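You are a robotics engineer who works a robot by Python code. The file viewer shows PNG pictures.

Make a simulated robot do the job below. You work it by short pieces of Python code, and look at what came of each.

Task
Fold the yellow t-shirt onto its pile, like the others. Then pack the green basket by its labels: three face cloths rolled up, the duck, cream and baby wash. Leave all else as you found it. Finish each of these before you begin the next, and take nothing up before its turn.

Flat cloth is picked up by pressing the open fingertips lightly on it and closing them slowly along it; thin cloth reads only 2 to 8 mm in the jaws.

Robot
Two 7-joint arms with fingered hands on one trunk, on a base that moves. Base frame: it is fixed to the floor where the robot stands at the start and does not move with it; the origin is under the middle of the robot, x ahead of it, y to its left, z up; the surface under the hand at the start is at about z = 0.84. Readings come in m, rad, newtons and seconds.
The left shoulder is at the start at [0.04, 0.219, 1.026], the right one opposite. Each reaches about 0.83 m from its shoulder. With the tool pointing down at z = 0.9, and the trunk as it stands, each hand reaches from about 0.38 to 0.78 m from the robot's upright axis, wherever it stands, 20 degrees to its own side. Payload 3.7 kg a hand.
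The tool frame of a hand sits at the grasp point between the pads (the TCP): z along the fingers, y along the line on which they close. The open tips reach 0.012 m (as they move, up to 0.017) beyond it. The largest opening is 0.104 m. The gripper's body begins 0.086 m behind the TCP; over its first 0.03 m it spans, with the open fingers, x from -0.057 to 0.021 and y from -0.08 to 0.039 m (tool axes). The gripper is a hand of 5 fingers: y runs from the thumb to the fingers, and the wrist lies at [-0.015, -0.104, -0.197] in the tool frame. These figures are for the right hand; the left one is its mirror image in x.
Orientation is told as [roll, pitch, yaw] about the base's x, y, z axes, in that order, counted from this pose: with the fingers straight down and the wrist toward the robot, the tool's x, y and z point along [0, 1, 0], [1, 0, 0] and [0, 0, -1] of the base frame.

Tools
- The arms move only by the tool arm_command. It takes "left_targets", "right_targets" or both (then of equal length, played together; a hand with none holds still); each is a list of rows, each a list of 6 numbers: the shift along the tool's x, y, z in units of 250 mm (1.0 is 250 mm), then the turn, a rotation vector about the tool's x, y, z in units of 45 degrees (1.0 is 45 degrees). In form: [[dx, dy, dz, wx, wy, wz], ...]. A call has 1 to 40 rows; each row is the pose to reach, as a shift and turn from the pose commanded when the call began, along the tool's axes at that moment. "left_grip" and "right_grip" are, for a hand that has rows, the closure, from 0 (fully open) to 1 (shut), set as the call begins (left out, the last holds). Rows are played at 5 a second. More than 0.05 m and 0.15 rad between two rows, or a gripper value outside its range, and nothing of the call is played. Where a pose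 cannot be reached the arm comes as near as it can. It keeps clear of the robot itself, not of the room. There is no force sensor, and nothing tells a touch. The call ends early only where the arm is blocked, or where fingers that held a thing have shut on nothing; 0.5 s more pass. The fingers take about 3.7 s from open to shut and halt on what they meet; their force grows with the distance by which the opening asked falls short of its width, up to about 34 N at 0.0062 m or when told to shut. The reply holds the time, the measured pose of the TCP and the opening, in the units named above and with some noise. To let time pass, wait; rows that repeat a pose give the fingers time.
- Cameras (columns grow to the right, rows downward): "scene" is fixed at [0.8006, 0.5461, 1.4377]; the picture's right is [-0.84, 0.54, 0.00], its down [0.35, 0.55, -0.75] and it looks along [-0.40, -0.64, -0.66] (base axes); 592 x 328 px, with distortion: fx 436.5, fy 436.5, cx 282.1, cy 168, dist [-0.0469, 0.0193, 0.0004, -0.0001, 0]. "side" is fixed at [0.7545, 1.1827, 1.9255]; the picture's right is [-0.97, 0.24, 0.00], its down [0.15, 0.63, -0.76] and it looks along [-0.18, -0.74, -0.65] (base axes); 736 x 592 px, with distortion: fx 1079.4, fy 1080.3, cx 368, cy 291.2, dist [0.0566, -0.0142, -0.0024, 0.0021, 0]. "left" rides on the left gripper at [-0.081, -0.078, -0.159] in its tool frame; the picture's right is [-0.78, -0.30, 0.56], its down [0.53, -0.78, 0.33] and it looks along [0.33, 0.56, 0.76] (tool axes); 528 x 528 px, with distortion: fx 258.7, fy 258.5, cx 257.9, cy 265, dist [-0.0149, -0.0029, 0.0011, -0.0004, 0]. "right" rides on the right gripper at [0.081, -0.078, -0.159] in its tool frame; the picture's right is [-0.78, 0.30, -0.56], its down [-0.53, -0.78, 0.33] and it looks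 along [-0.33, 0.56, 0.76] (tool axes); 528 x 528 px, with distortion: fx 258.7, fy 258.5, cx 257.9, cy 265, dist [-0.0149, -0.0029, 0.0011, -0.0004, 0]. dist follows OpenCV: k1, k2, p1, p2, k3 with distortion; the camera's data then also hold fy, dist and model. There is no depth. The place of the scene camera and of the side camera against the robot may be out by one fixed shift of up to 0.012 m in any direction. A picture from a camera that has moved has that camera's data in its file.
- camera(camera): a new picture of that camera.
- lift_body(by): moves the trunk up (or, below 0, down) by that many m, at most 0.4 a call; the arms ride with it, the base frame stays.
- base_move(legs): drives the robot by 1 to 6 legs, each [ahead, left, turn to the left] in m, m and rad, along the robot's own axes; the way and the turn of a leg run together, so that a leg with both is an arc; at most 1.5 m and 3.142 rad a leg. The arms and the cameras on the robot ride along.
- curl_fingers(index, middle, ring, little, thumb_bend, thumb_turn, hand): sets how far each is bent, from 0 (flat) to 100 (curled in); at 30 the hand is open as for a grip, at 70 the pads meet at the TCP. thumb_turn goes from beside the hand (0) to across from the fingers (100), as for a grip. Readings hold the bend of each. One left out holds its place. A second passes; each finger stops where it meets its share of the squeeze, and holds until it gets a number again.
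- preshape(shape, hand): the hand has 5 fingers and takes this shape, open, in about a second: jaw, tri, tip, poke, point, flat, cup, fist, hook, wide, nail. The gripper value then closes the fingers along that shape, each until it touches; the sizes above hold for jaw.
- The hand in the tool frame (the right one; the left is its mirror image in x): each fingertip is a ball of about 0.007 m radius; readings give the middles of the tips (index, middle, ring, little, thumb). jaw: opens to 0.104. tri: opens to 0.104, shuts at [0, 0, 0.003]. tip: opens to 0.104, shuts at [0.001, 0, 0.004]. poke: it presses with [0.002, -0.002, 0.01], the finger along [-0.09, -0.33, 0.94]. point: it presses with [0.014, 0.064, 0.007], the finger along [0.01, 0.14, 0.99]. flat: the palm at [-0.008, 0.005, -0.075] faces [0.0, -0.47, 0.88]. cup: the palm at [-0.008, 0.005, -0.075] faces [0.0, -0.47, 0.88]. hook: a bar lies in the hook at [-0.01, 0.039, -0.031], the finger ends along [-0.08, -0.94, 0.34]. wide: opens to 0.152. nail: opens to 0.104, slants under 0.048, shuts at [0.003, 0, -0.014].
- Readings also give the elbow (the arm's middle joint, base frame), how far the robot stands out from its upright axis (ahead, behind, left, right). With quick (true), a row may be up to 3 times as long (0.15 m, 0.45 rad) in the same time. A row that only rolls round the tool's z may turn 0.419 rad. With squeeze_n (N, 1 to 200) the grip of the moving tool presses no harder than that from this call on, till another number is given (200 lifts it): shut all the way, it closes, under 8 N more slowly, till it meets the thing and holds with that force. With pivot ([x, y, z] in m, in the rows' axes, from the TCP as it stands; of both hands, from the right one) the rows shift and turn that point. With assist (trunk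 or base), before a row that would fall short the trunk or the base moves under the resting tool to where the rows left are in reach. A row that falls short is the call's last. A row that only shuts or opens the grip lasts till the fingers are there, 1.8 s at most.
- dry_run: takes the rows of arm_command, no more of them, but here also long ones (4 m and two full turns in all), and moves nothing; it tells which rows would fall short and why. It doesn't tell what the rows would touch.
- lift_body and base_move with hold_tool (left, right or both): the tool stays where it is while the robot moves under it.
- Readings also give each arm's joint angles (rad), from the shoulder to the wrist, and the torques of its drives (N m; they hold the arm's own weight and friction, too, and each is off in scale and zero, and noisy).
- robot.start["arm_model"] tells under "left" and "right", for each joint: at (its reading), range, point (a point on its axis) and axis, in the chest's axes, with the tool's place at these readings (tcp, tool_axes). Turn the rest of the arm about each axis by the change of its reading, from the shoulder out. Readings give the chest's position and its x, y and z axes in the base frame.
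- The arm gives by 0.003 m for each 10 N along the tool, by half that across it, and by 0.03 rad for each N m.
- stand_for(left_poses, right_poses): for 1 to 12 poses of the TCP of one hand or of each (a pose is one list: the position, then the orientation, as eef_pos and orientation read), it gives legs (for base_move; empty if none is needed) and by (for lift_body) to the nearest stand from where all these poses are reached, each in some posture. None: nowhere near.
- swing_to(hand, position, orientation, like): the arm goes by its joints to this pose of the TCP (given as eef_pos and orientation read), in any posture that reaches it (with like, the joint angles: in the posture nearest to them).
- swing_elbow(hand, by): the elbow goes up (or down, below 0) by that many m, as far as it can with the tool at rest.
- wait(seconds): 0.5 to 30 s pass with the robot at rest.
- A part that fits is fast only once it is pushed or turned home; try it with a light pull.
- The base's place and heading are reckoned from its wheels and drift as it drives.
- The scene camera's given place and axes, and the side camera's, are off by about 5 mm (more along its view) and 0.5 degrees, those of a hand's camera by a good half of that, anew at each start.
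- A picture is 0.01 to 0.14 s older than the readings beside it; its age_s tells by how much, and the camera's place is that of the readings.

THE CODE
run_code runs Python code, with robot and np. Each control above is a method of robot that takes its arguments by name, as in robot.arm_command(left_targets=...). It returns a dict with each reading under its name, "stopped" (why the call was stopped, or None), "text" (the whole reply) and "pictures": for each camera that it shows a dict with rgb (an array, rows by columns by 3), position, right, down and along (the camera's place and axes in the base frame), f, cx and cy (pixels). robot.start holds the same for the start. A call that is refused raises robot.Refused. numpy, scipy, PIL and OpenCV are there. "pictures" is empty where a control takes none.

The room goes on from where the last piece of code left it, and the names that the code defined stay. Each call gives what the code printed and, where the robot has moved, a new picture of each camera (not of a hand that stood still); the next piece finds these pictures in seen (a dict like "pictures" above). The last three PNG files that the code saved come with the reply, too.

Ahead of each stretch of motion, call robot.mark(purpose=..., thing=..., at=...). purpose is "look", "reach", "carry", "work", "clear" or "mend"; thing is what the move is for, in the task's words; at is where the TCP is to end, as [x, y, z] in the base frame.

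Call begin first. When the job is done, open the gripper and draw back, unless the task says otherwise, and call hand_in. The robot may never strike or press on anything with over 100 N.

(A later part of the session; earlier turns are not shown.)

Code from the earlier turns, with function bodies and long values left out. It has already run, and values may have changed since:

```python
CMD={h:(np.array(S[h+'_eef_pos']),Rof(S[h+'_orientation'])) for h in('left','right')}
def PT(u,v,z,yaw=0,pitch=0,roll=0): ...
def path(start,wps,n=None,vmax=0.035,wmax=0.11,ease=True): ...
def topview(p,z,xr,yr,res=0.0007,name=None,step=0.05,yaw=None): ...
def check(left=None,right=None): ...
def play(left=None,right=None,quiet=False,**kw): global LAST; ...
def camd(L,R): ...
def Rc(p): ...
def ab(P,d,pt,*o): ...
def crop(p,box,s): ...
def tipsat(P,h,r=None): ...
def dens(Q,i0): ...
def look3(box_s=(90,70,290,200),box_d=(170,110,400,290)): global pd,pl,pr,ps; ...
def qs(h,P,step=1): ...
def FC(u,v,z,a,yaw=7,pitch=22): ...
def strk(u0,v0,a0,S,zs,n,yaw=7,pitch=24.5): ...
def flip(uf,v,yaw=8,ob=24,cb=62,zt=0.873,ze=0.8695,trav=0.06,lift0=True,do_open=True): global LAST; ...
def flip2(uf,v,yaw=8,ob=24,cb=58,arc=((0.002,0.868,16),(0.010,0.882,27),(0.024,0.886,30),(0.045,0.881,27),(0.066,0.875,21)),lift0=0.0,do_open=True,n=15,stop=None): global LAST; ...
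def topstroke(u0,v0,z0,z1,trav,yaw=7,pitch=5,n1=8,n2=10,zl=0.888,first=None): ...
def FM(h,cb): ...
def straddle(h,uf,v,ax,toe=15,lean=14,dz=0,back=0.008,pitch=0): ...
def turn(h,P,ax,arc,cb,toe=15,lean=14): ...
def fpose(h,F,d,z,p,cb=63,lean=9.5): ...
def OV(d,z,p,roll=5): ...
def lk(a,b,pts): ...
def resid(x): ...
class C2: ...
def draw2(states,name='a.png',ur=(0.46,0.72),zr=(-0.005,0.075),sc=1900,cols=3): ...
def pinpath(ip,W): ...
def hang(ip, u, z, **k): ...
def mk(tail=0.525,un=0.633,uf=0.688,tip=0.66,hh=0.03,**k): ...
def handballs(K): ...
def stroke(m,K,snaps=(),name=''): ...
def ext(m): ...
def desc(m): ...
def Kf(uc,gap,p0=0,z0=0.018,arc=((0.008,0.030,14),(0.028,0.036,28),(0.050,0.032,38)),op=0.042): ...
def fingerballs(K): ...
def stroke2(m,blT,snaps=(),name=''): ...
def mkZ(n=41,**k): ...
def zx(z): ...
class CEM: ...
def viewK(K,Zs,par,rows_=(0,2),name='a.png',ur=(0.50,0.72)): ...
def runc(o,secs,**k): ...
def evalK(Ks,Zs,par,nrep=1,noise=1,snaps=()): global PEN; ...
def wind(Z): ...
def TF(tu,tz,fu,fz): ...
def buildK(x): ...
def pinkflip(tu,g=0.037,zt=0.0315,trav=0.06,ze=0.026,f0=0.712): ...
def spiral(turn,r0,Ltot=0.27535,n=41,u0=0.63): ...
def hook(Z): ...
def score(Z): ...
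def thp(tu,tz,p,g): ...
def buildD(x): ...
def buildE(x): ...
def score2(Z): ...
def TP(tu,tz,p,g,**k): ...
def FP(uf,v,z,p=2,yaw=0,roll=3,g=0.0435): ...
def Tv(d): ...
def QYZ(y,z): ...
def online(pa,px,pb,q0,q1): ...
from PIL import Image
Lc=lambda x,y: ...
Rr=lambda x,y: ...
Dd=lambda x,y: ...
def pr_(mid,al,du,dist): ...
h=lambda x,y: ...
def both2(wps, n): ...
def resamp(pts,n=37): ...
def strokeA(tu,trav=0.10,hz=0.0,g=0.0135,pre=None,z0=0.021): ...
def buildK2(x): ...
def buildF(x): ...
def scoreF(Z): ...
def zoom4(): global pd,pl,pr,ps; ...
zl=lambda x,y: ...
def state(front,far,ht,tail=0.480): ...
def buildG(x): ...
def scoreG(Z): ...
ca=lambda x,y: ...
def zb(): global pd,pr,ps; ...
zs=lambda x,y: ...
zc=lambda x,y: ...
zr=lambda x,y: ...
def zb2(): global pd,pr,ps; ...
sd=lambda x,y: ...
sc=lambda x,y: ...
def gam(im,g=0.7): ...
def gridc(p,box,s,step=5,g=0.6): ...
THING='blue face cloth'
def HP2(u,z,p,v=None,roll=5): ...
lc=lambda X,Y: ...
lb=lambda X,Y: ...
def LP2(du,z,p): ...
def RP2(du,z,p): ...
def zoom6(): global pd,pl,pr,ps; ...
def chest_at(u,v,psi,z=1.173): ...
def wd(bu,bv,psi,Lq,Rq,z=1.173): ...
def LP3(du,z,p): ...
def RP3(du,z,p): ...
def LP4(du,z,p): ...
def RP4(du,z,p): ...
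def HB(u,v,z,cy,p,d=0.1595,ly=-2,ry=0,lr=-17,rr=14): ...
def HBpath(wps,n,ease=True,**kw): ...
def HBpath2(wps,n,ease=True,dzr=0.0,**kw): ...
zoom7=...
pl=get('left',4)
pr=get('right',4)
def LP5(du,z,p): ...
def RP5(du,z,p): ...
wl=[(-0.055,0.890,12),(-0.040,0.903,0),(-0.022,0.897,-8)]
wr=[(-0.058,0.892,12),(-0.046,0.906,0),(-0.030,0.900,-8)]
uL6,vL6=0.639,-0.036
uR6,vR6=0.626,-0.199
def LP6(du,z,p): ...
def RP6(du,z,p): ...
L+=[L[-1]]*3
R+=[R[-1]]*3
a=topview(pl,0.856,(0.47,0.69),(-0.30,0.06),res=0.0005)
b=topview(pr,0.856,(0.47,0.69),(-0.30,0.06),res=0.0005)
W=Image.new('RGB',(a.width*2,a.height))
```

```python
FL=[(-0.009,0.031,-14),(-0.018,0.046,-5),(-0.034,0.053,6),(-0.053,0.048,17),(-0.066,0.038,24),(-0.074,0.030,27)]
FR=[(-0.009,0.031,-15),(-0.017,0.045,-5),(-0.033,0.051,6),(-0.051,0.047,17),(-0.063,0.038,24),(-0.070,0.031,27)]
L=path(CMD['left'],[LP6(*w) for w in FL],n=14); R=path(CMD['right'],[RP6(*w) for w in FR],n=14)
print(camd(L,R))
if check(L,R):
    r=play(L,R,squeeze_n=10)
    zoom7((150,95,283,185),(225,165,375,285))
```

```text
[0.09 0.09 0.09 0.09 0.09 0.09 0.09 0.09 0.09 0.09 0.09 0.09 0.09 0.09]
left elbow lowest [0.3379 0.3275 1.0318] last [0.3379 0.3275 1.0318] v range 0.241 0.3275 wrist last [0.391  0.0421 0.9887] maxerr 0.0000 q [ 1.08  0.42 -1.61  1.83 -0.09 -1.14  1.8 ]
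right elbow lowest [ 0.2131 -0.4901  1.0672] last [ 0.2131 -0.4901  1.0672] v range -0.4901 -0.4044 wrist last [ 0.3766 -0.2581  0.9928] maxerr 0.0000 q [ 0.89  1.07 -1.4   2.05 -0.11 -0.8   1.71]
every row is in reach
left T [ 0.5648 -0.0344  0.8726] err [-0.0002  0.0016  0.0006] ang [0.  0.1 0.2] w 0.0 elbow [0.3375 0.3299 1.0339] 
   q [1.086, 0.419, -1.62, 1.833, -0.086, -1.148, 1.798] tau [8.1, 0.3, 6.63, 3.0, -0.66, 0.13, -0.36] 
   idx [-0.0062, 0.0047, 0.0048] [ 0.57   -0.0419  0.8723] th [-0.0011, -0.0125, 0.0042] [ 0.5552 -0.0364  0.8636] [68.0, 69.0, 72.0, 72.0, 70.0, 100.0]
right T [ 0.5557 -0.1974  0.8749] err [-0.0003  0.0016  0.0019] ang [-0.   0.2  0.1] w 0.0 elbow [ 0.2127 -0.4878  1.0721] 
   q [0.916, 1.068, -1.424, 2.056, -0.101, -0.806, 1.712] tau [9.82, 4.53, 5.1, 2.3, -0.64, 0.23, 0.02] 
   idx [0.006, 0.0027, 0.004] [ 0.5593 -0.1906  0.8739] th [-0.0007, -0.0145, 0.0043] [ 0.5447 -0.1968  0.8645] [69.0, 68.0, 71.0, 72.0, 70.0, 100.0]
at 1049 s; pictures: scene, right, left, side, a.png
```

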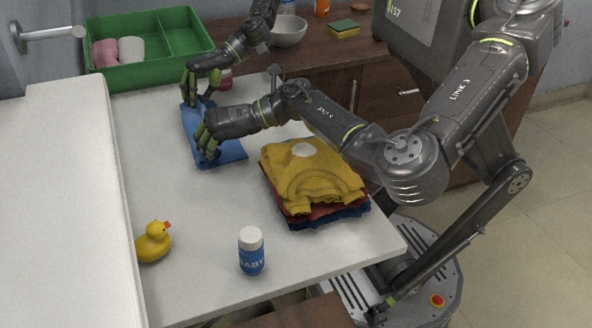

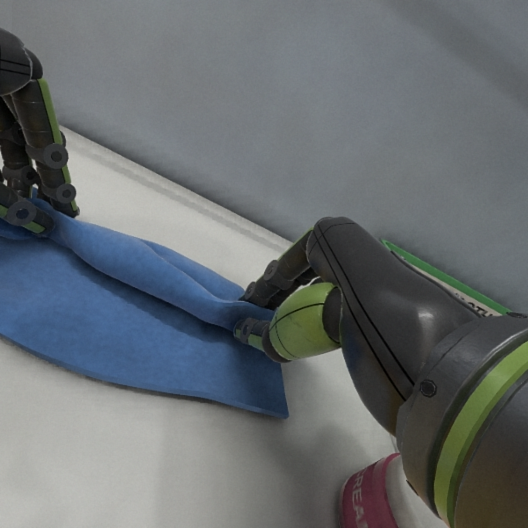

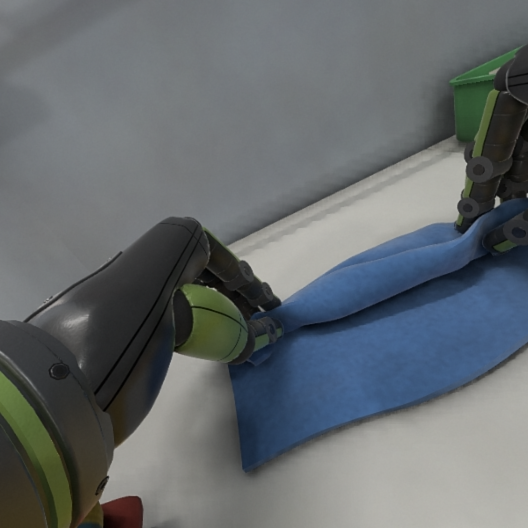

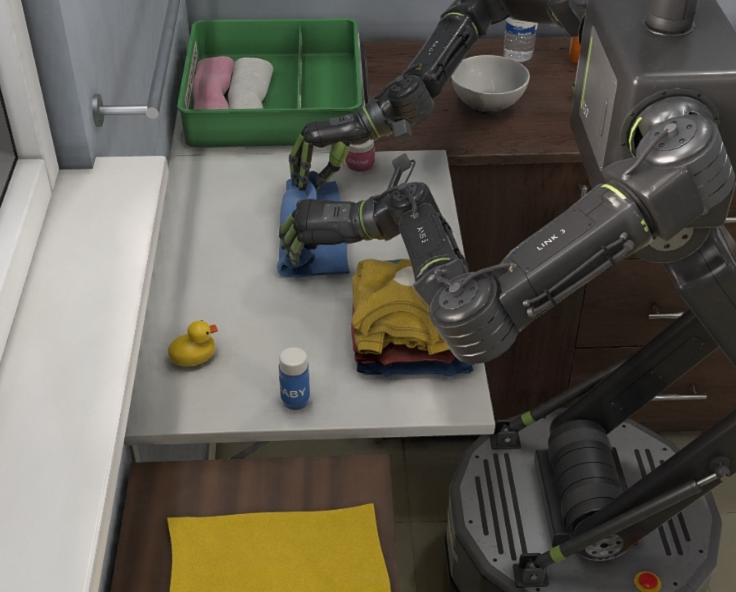

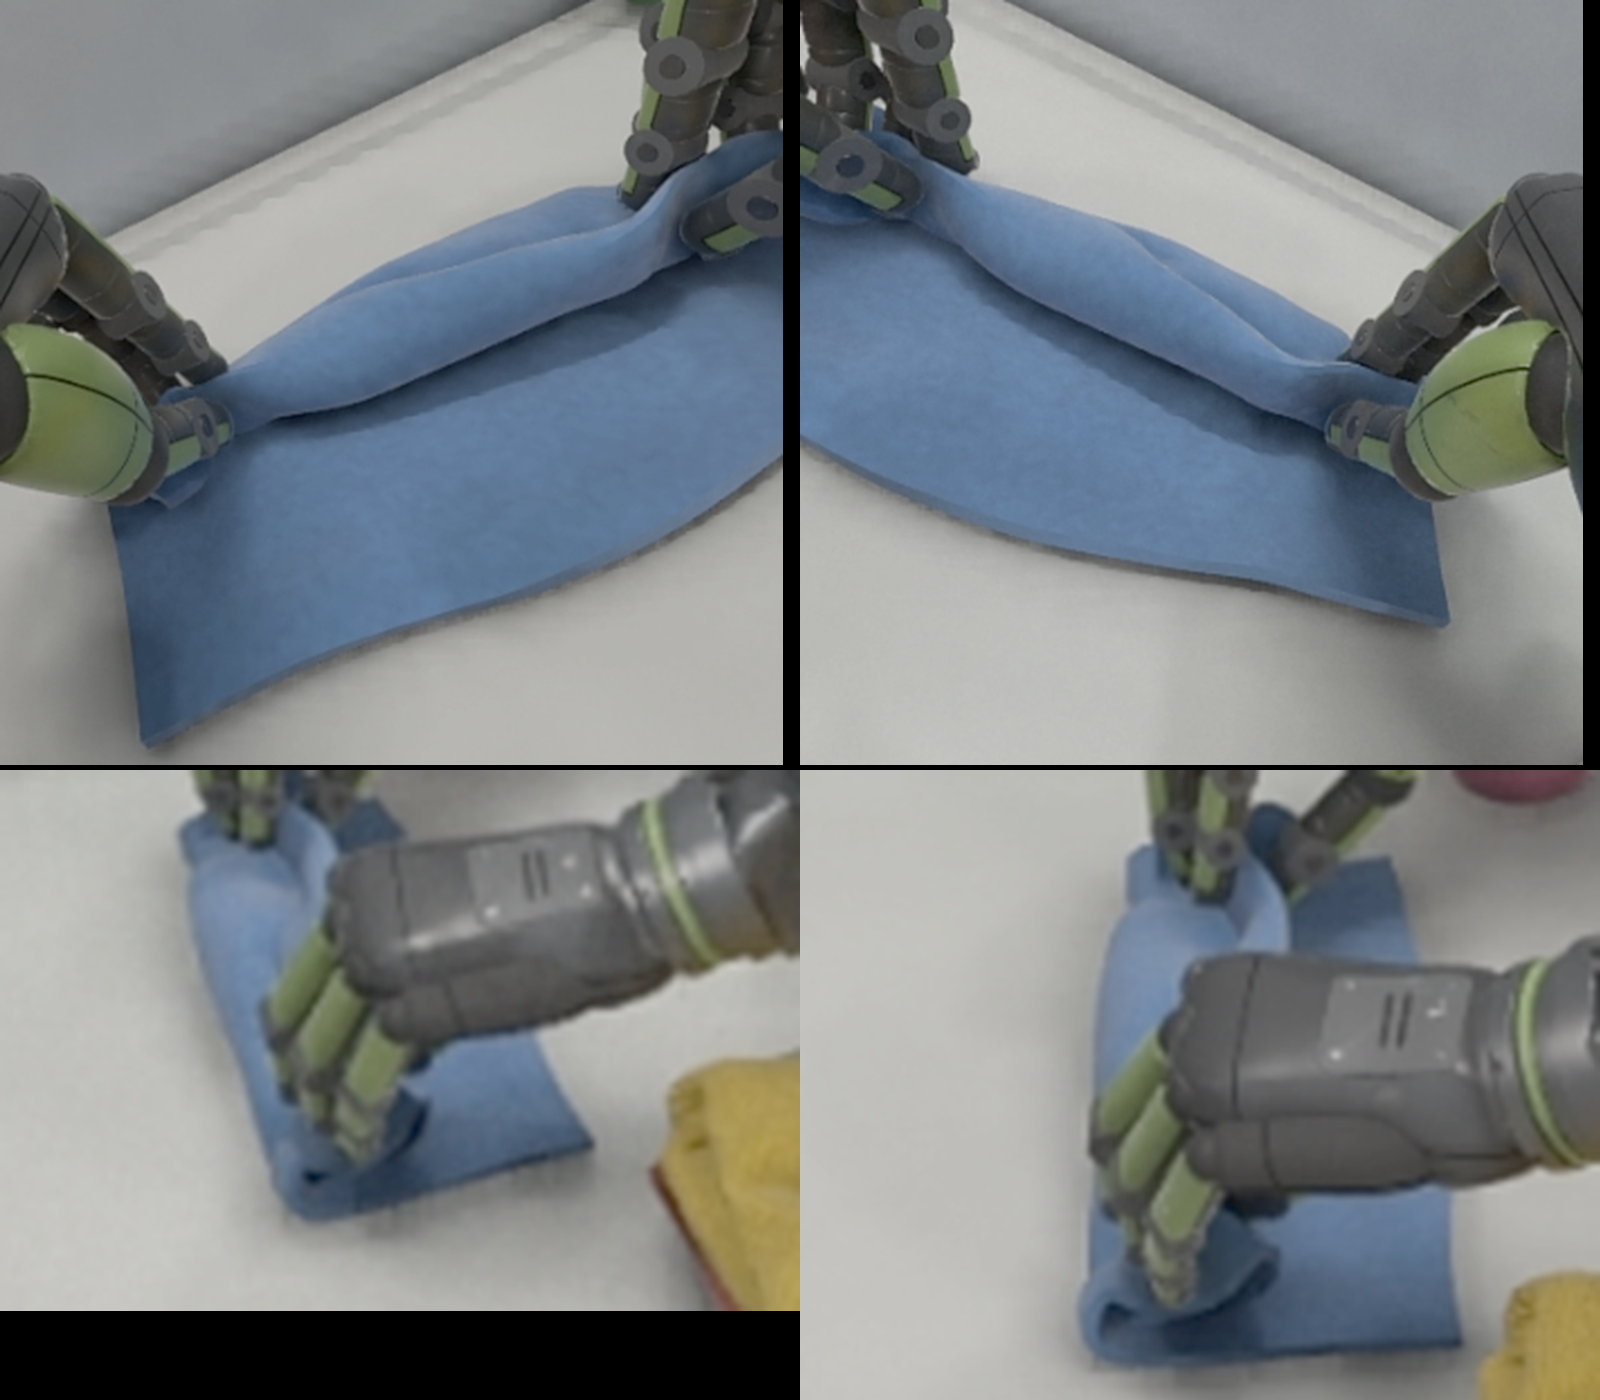

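```python
L=path(CMD['left'],[LP6(-0.082,0.030,22),LP6(-0.092,0.031,17)],n=6,ease=False); R=path(CMD['right'],[RP6(-0.078,0.031,22),RP6(-0.088,0.032,17)],n=6,ease=False)
L+=path(L[-1],[LP6(-0.094,0.05,12),LP6(-0.080,0.062,0),LP6(-0.062,0.057,-12)],n=9); R+=path(R[-1],[RP6(-0.090,0.052,12),RP6(-0.076,0.064,0),RP6(-0.058,0.059,-12)],n=9)
robot.mark(purpose='reach',thing=THING,at=[float(x) for x in RP6(-0.058,0.022,-17)[0]])
if check(L,R):
    r=play(L,R,left_grip=0.64,right_grip=0.64,squeeze_n=10)
    zoom7((150,95,283,185),(225,165,375,285))
    a=topview(pl,0.86,(0.45,0.65),(-0.30,0.06),res=0.0005); b=topview(pr,0.86,(0.45,0.65),(-0.30,0.06),res=0.0005)
    W=Image.new('RGB',(a.width*2,a.height)); W.paste(a,(0,0)); W.paste(b,(a.width,0)); gam(W).save('t.png')
```

```text
left elbow lowest [0.3383 0.3273 1.0365] last [0.3737 0.295  1.1021] v range 0.295 0.3289 wrist last [0.5157 0.0382 1.1009] maxerr 0.0000 q [ 1.33  0.31 -1.45  1.46  1.03 -1.17  1.29]
right elbow lowest [ 0.2148 -0.4904  1.073 ] last [ 0.287  -0.4563  1.1309] v range -0.4946 -0.4563 wrist last [ 0.5037 -0.2601  1.1064] maxerr 0.0000 q [ 1.37  0.89 -1.51  1.69  1.22 -1.05  0.99]
every row is in reach
left T [ 0.5766 -0.0338  0.8987] err [-0.0004  0.0022 -0.0003] ang [ 0.1  0.1 -0. ] w 0.0389 elbow [0.3722 0.299  1.0979] 
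   q [1.314, 0.316, -1.433, 1.478, 1.016, -1.187, 1.285] tau [10.46, -0.78, 7.97, 1.81, -0.3, 0.4, -0.32] 
   idx [-0.0071, 0.0256, 0.0046] [ 0.6008 -0.0428  0.8911] th [0.0007, -0.0271, 0.003] [ 0.5494 -0.0331  0.9014] [56.0, 56.0, 56.0, 55.0, 55.0, 100.0]
right T [ 0.5675 -0.1971  0.9025] err [-0.0005  0.0019  0.0015] ang [-0.1 -0.1 -0.1] w 0.0374 elbow [ 0.2848 -0.4552  1.1311] 
   q [1.36, 0.899, -1.485, 1.71, 1.21, -1.063, 0.998] tau [12.65, 2.39, 5.91, 0.54, -0.33, 0.75, 0.11] 
   idx [0.0062, 0.0264, 0.0045] [ 0.5928 -0.1905  0.8942] th [-0.0002, -0.0271, 0.0031] [ 0.5403 -0.196   0.9051] [56.0, 55.0, 56.0, 56.0, 56.0, 100.0]
at 1052 s; pictures: scene, right, left, side, a.png, t.png
```

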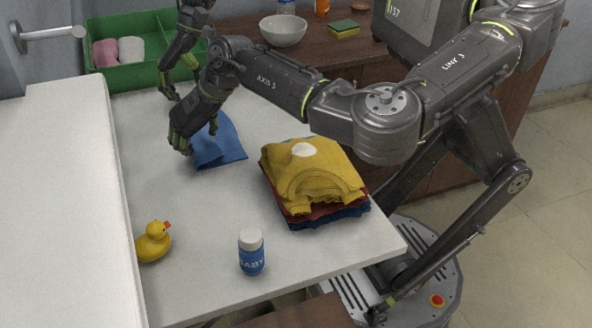

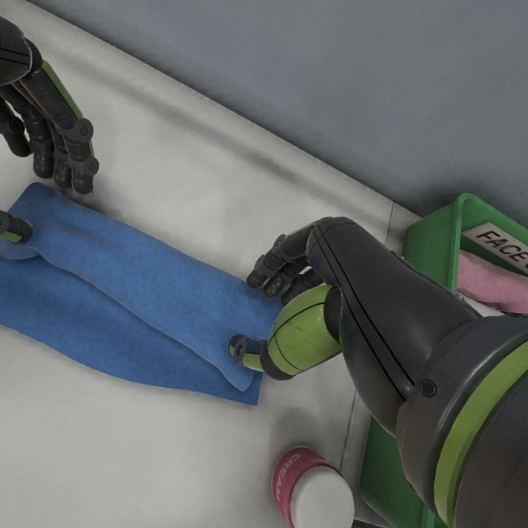

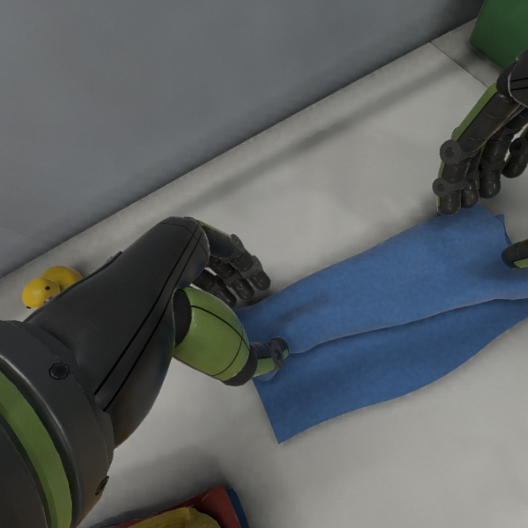

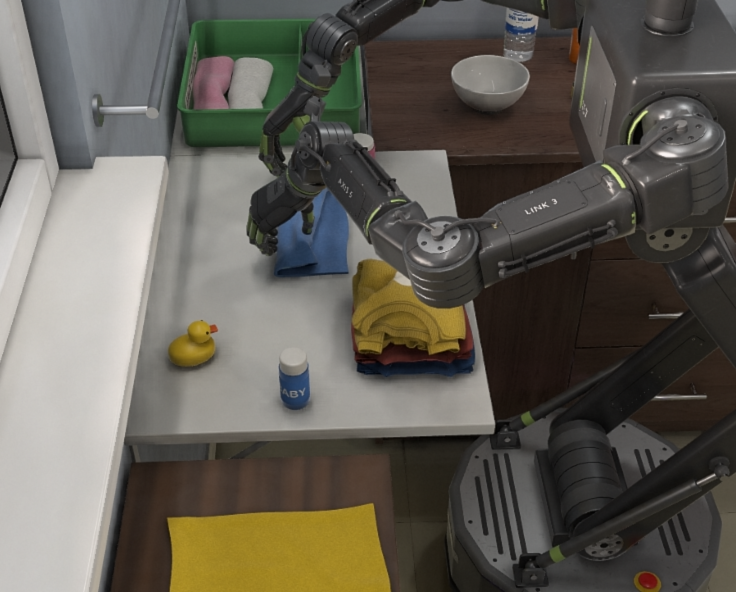

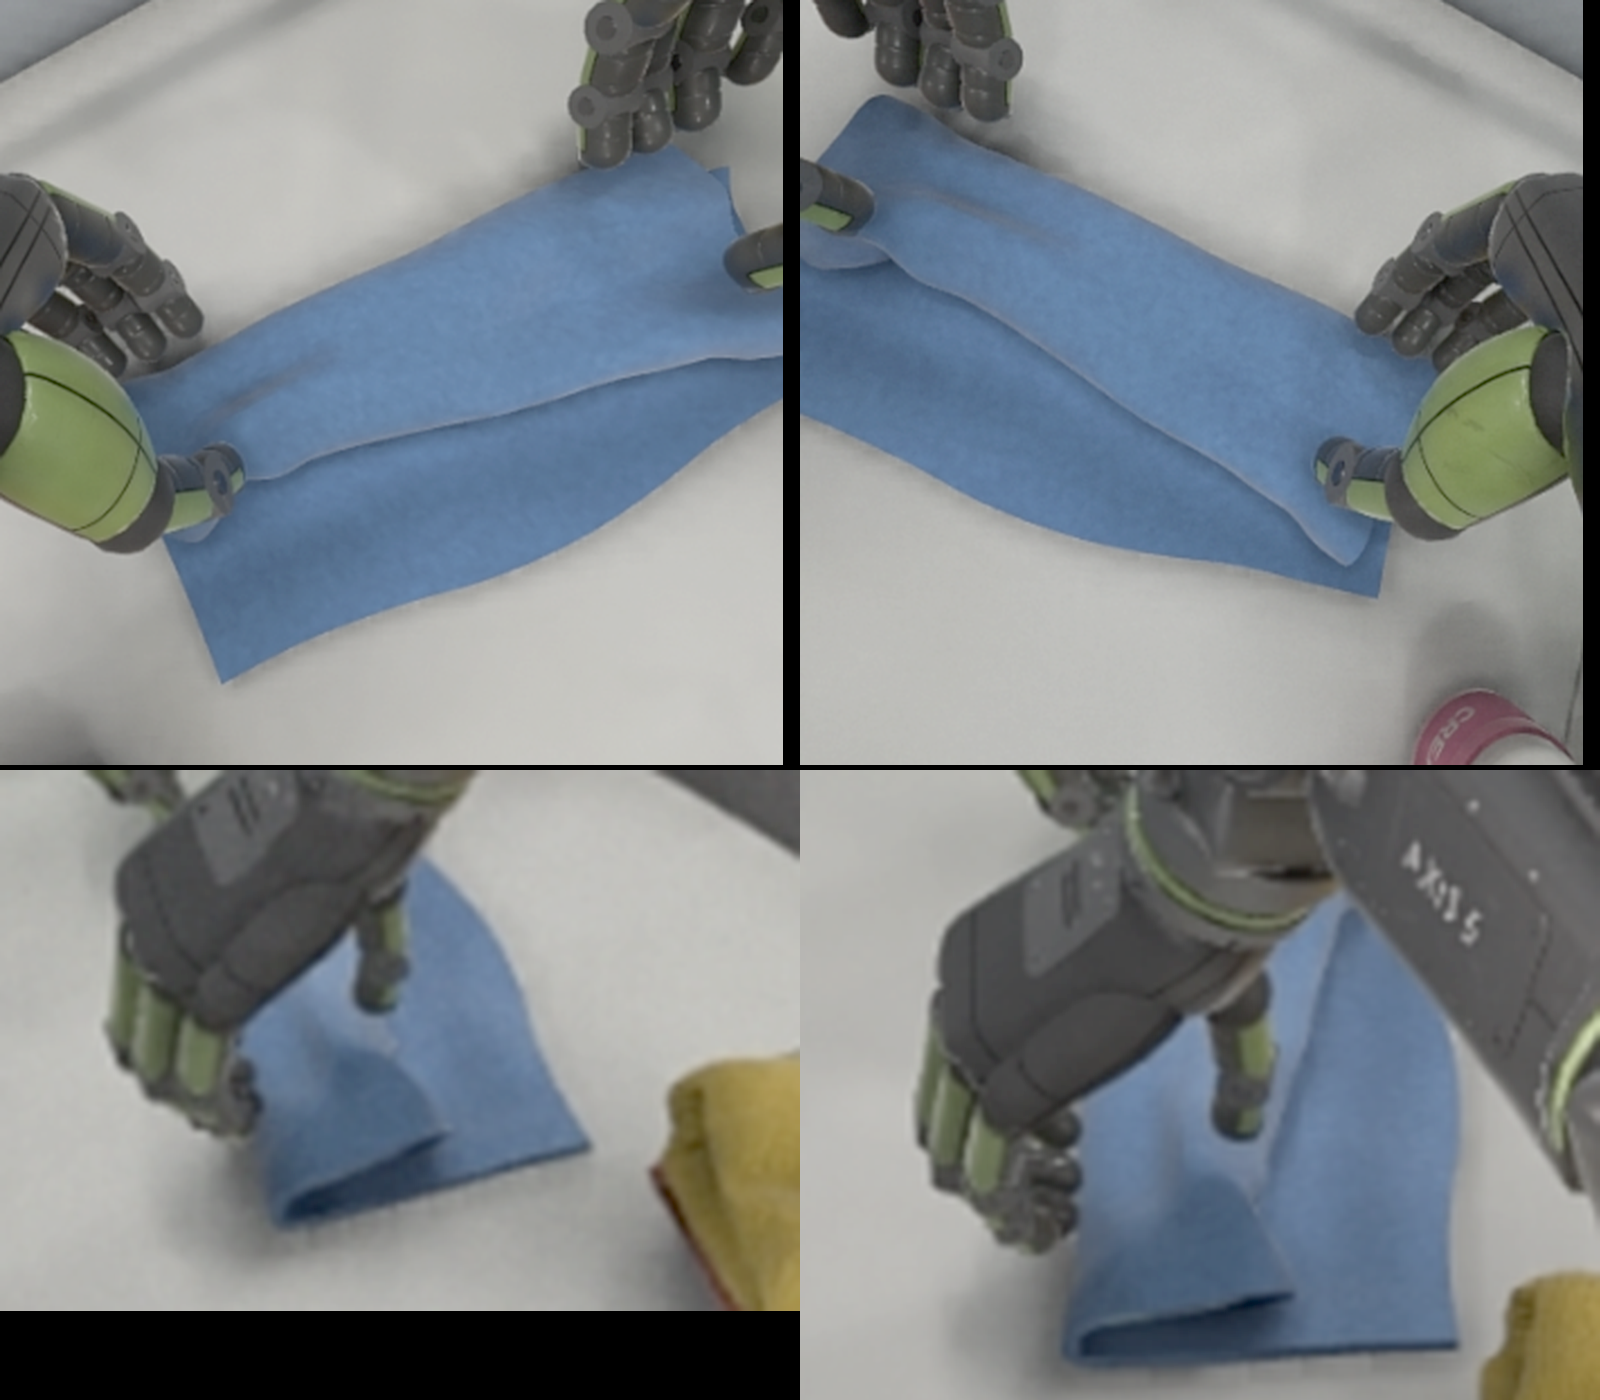

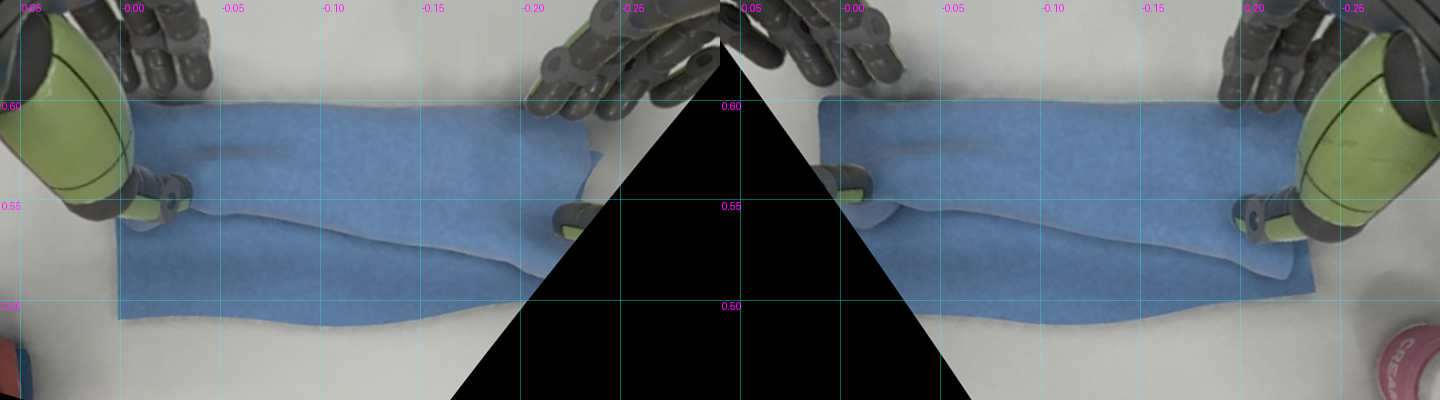

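```python
uL6,vL6=0.586,-0.037; uR6,vR6=0.583,-0.198
L=path(CMD['left'],[LP6(0.002,0.037,-15),LP6(0,0.020,-16)],n=7); R=path(CMD['right'],[RP6(0.002,0.039,-14),RP6(0,0.0195,-13)],n=7)
print(camd(L,R))
r=play(L,R,left_grip=0.67,right_grip=0.64,squeeze_n=10)
print(tipsat(CMD['left'],'left')); print(tipsat(CMD['right'],'right'))
zoom7((150,95,283,185),(225,165,375,285))
```

```text
[0.09 0.09 0.09 0.09 0.09 0.09 0.09]
left T [ 0.5867 -0.035   0.8634] err [0.0007 0.002  0.0014] ang [ 0.1 -0.3 -0.1] w 0.0359 elbow [0.3731 0.283  1.0871] 
   q [1.281, 0.265, -1.461, 1.326, 1.073, -1.131, 1.199] tau [9.02, -0.67, 5.33, 2.1, 0.13, 0.12, -0.24] 
   idx [-0.0059, 0.0236, 0.0041] [ 0.6086 -0.0426  0.8549] th [0.0003, -0.0251, 0.0028] [ 0.5618 -0.0346  0.8675] [57.0, 57.0, 57.0, 57.0, 56.0, 100.0]
right T [ 0.5831 -0.1961  0.8639] err [0.0001 0.0019 0.0024] ang [-0.  -0.1  0.1] w 0.0374 elbow [ 0.2951 -0.4418  1.113 ] 
   q [1.297, 0.836, -1.497, 1.585, 1.203, -1.0, 0.944] tau [12.21, 2.44, 5.03, 0.59, -0.1, 0.37, 0.04] 
   idx [0.0062, 0.0264, 0.0045] [ 0.6083 -0.1894  0.8552] th [-0.0002, -0.0271, 0.0031] [ 0.556  -0.1951  0.867 ] [56.0, 55.0, 56.0, 56.0, 56.0, 100.0]
[[ 0.6078 -0.0446  0.8534]
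 [ 0.6077 -0.0291  0.8481]
 [ 0.6074 -0.012   0.8482]
 [ 0.6124  0.0064  0.8537]
 [ 0.5611 -0.0367  0.8663]]
[[ 0.6082 -0.1913  0.8528]
 [ 0.6065 -0.2087  0.8486]
 [ 0.6069 -0.2246  0.849 ]
 [ 0.6104 -0.2421  0.8568]
 [ 0.5559 -0.197   0.8646]]
at 1054 s; pictures: scene, right, left, side, a.png
```

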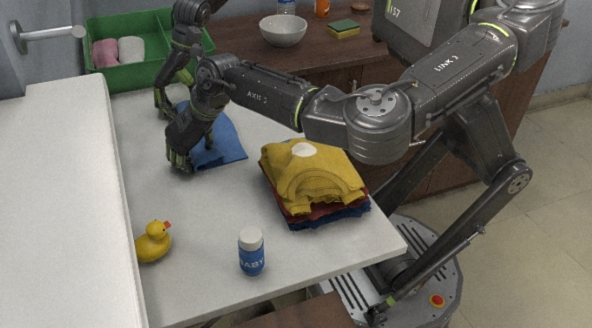

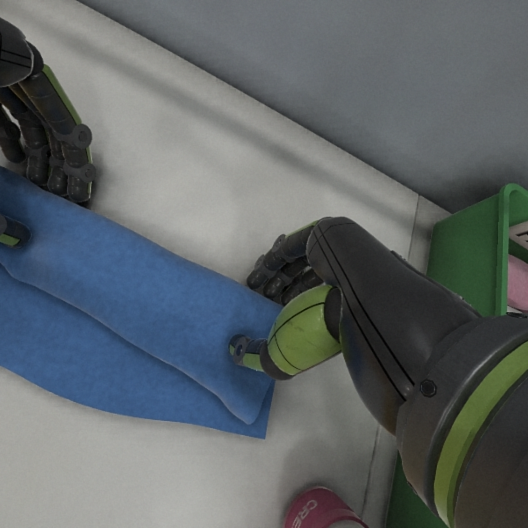

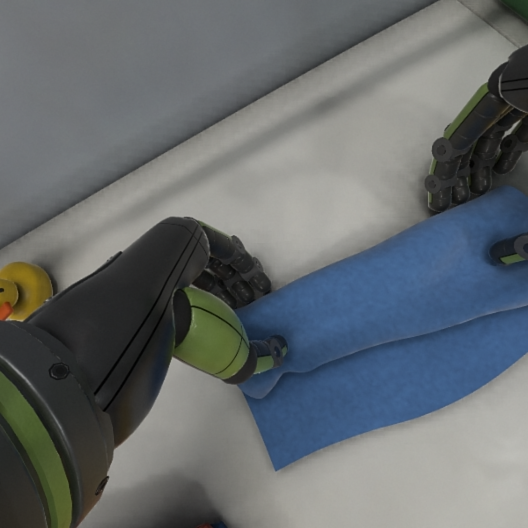

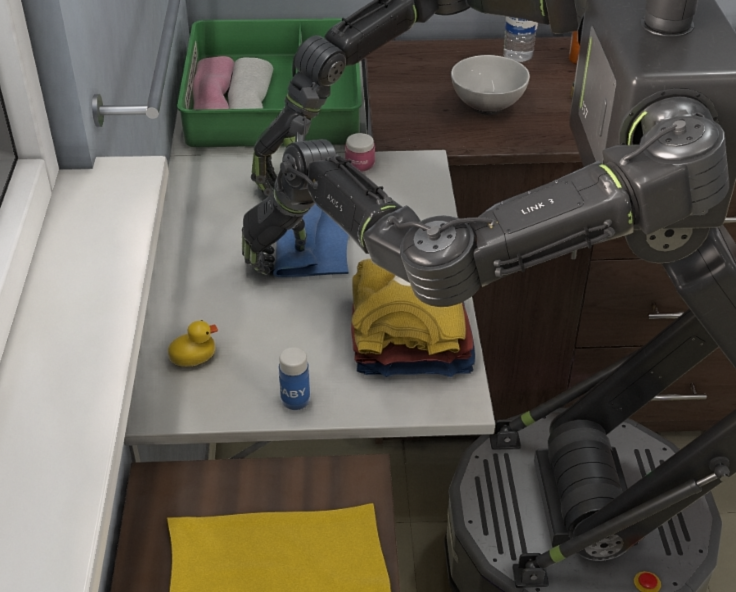

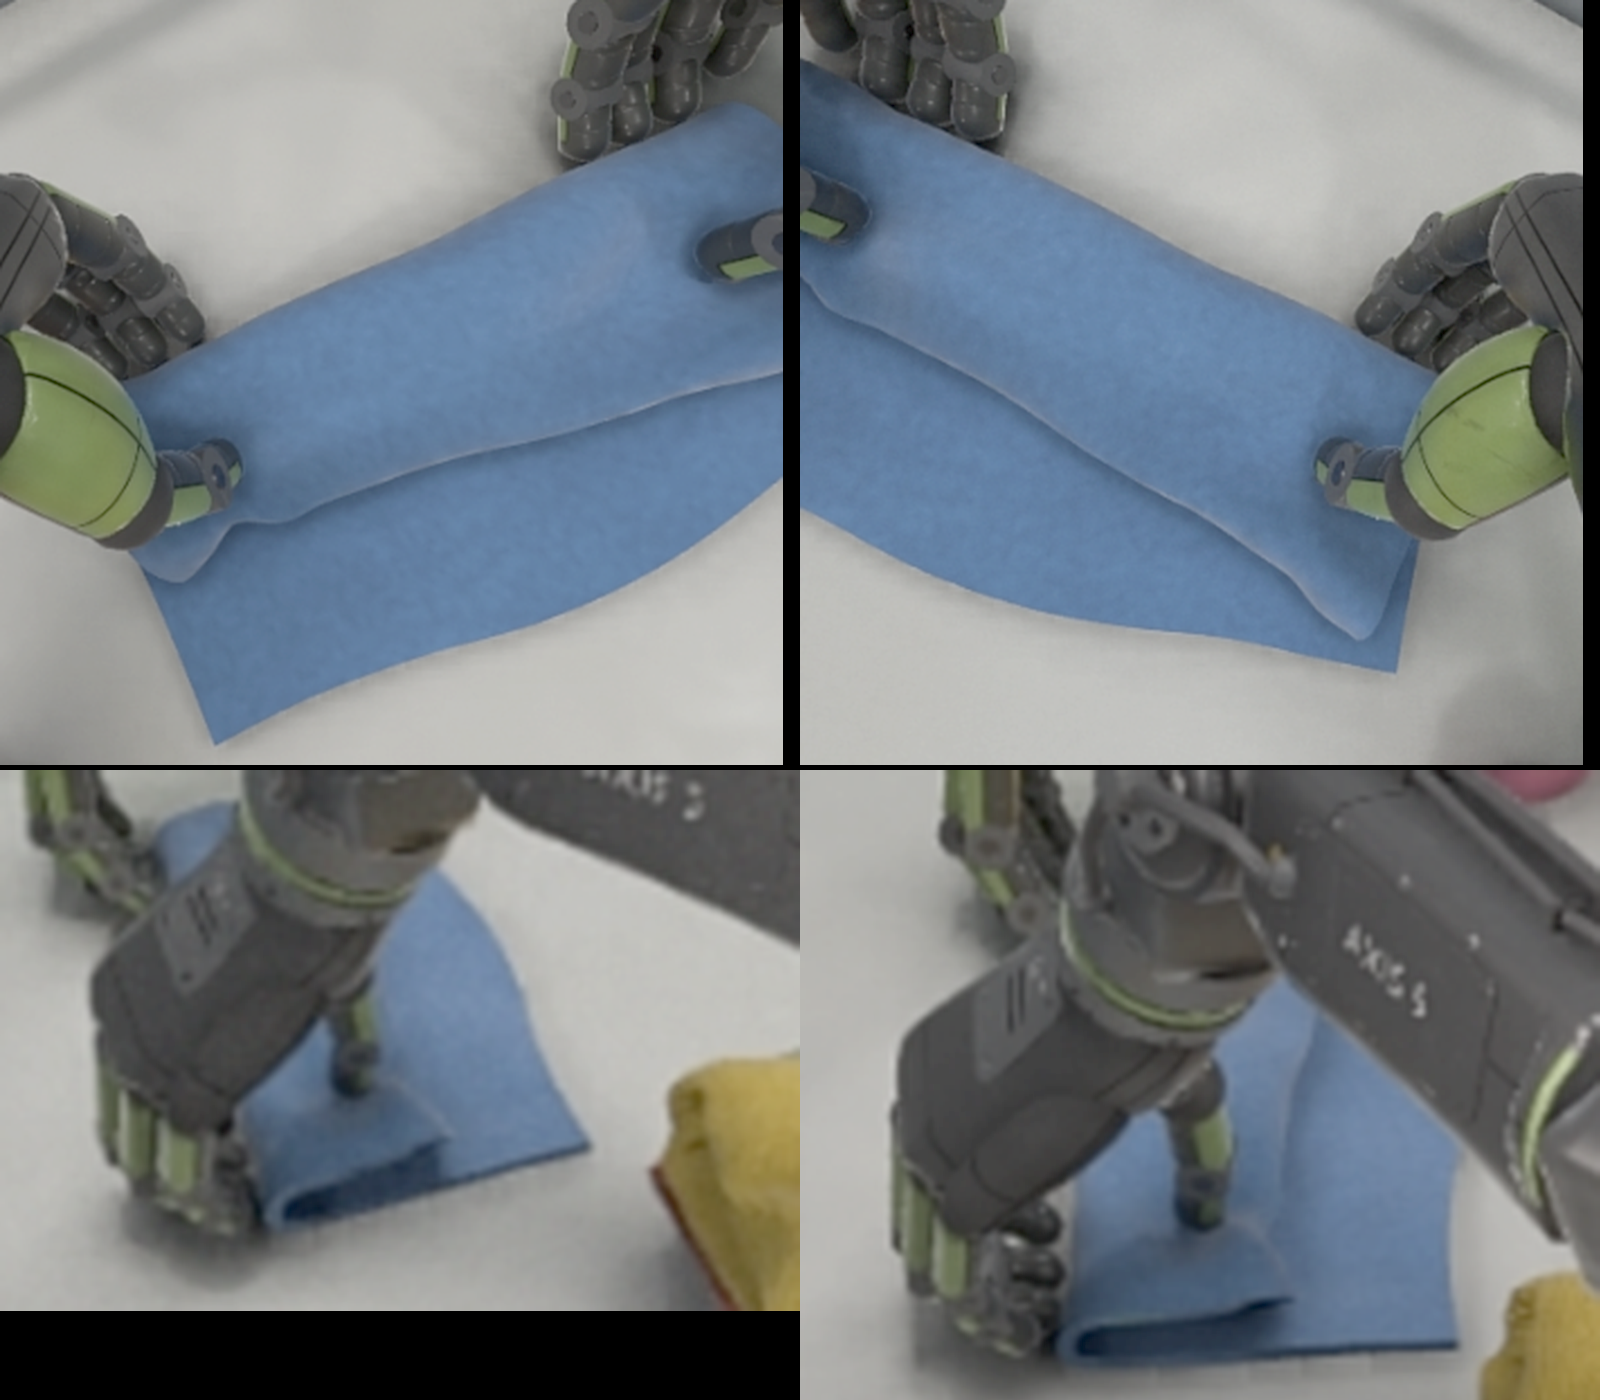

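```python
robot.mark(purpose='work',thing=THING,at=[float(x) for x in RP6(-0.088,0.032,27)[0]])
L=path(CMD['left'],[LP6(-0.001,0.019,-21),LP6(-0.002,0.018,-26)],n=5,ease=False); L+=[L[-1]]*3
R=path(CMD['right'],[RP6(0,0.0188,-18),RP6(0.001,0.018,-24)],n=5,ease=False); R+=[R[-1]]*3
r=play(L,R,left_grip=1,right_grip=1,squeeze_n=10)
zoom7((150,95,283,185),(225,165,375,285))
a=topview(pl,0.856,(0.45,0.65),(-0.30,0.06),res=0.0005); b=topview(pr,0.856,(0.45,0.65),(-0.30,0.06),res=0.0005)
W=Image.new('RGB',(a.width*2,a.height)); W.paste(a,(0,0)); W.paste(b,(a.width,0)); gam(W).save('t.png')
```

```text
left T [ 0.5837 -0.0355  0.8602] err [-0.0003  0.0015  0.0002] ang [-0.1  0.1 -0. ] w 0.0 elbow [0.3778 0.2596 1.0878] 
   q [1.285, 0.19, -1.412, 1.129, 1.264, -1.222, 1.042] tau [11.02, -1.18, 6.67, 1.79, 0.12, 0.28, -0.32] 
   idx [-0.0078, 0.0041, 0.0047] [ 0.5861 -0.0445  0.8564] th [0.0, -0.0171, 0.0053] [ 0.5661 -0.0365  0.8632] [68.0, 70.0, 71.0, 72.0, 70.0, 100.0]
right T [ 0.584  -0.1963  0.862 ] err [0.     0.0017 0.002 ] ang [ 0.1 -0.   0.2] w 0.0 elbow [ 0.3179 -0.4168  1.117 ] 
   q [1.335, 0.735, -1.501, 1.379, 1.422, -1.14, 0.785] tau [14.26, 2.29, 5.22, 0.06, -0.2, 0.43, 0.05] 
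   idx [0.0064, 0.0057, 0.0046] [ 0.5882 -0.1891  0.857 ] th [-0.0009, -0.0128, 0.0055] [ 0.5701 -0.1957  0.8621] [68.0, 70.0, 71.0, 72.0, 70.0, 100.0]
at 1056 s; pictures: scene, right, left, side, a.png, t.png
```

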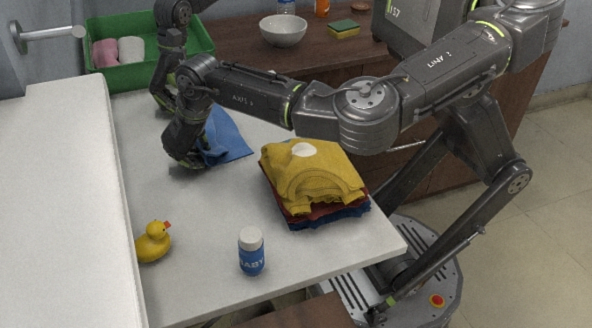

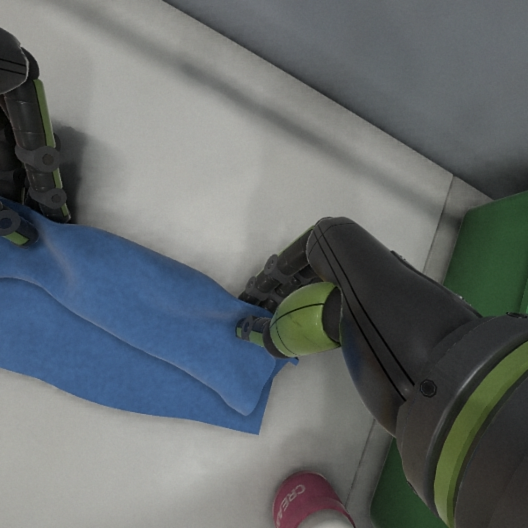

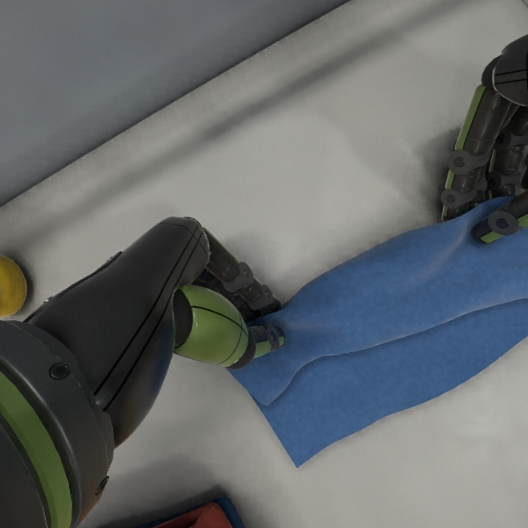

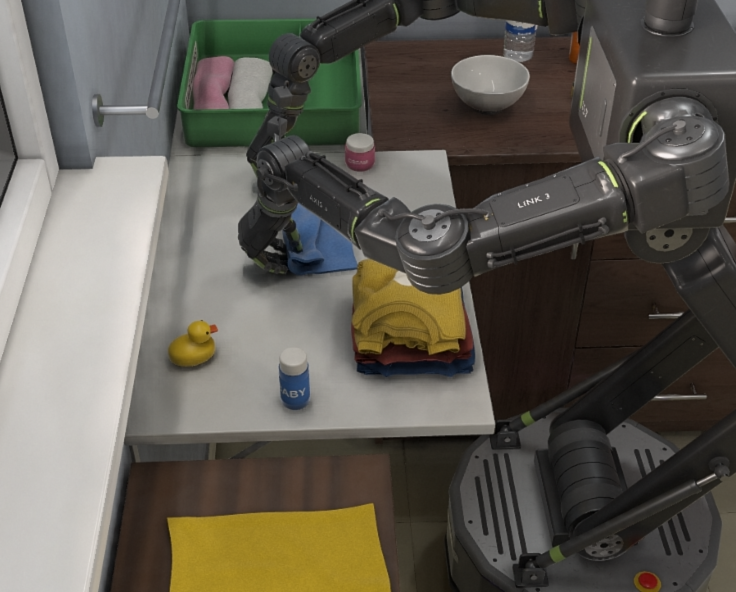

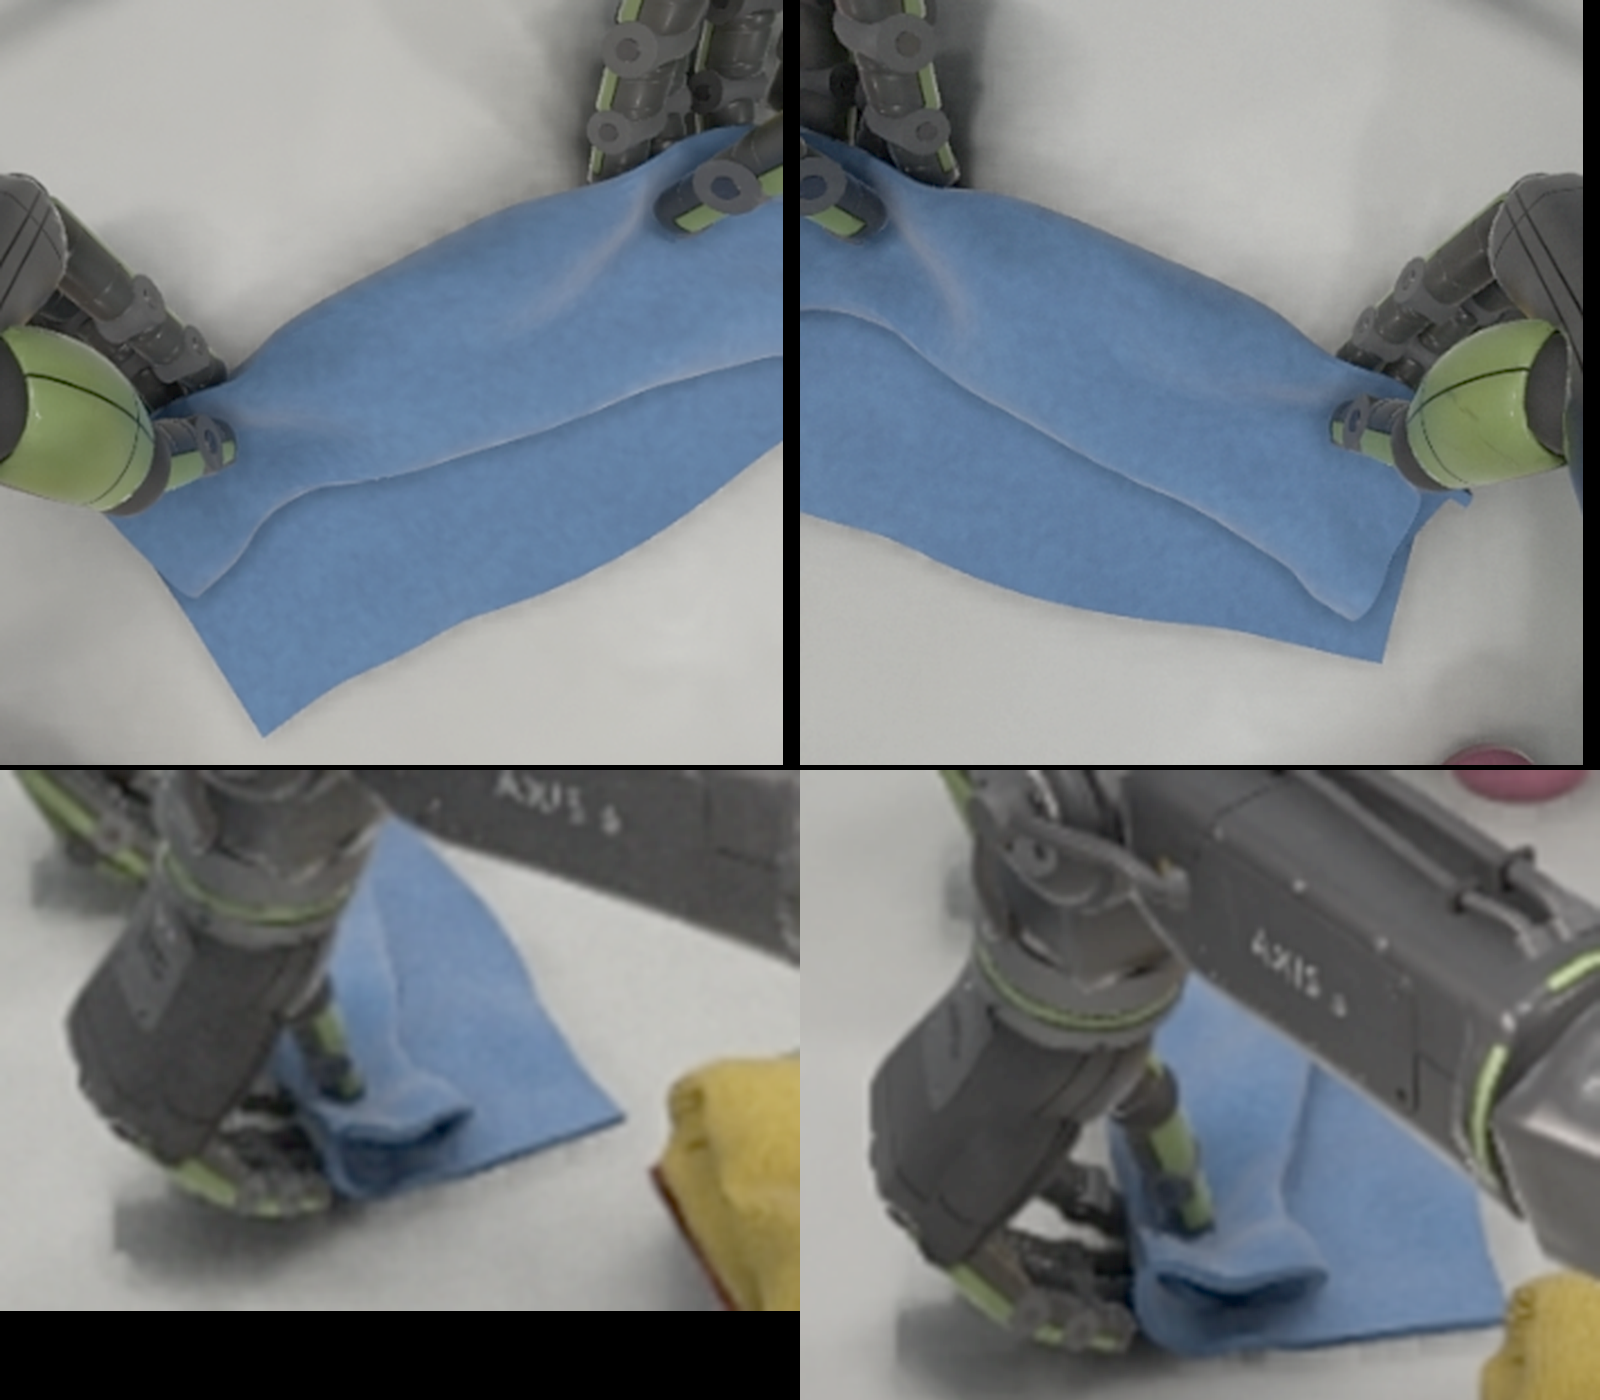

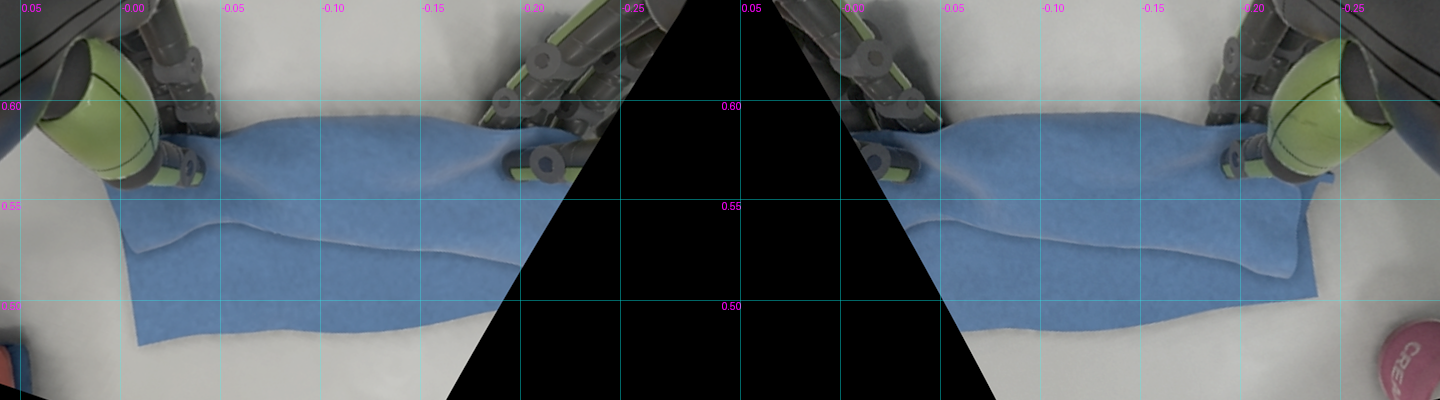

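```python
FL=[(-0.005,0.033,-16),(-0.016,0.052,-6),(-0.036,0.061,5),(-0.059,0.056,16),(-0.076,0.043,23),(-0.085,0.033,27)]
FR=[(-0.002,0.037,-15),(-0.012,0.061,-5),(-0.031,0.074,5),(-0.059,0.067,16),(-0.081,0.050,23),(-0.094,0.034,27)]
L=path(CMD['left'],[LP6(*w) for w in FL],n=15); R=path(CMD['right'],[RP6(*w) for w in FR],n=15)
print(camd(L,R))
if check(L,R):
    r=play(L,R,squeeze_n=10)
    zoom7((170,90,303,180),(255,165,405,285))
```

```text
[0.09 0.09 0.09 0.09 0.09 0.09 0.09 0.09 0.09 0.09 0.09 0.09 0.09 0.09
 0.09]
left elbow lowest [0.3349 0.3319 1.0307] last [0.3349 0.3319 1.0307] v range 0.2638 0.3328 wrist last [0.327  0.0411 0.9917] maxerr 0.0000 q [ 1.08  0.43 -1.71  2.03 -0.15 -1.34  1.87]
right elbow lowest [ 0.1845 -0.5078  1.0828] last [ 0.1845 -0.5078  1.0828] v range -0.5078 -0.4262 wrist last [ 0.3096 -0.2571  0.9958] maxerr 0.0000 q [ 0.87  1.18 -1.51  2.27 -0.26 -0.92  1.82]
every row is in reach
left T [ 0.5005 -0.0353  0.8756] err [-0.0005  0.0017  0.0006] ang [0.1 0.  0.1] w 0.0 elbow [0.3345 0.3345 1.0329] 
   q [1.086, 0.433, -1.717, 2.037, -0.147, -1.347, 1.869] tau [7.89, -0.37, 6.92, 3.02, -1.17, 0.07, -0.34] 
   idx [-0.0071, 0.0057, 0.0054] [ 0.5067 -0.0439  0.8754] th [0.0002, -0.0139, 0.0042] [ 0.4899 -0.036   0.8657] [66.0, 70.0, 71.0, 72.0, 70.0, 100.0]
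right T [ 0.4888 -0.1964  0.8774] err [-0.0002  0.0016  0.0014] ang [-0.   0.  -0.1] w 0.0 elbow [ 0.1822 -0.5049  1.083 ] 
   q [0.852, 1.18, -1.487, 2.274, -0.246, -0.925, 1.81] tau [7.95, 5.16, 4.37, 2.75, -0.76, 0.17, 0.02] 
   idx [0.0066, 0.0083, 0.0048] [ 0.4978 -0.189   0.8784] th [0.0005, -0.0114, 0.0041] [ 0.4805 -0.1948  0.8688] [66.0, 68.0, 72.0, 72.0, 70.0, 100.0]
at 1060 s; pictures: scene, right, left, side, a.png
```

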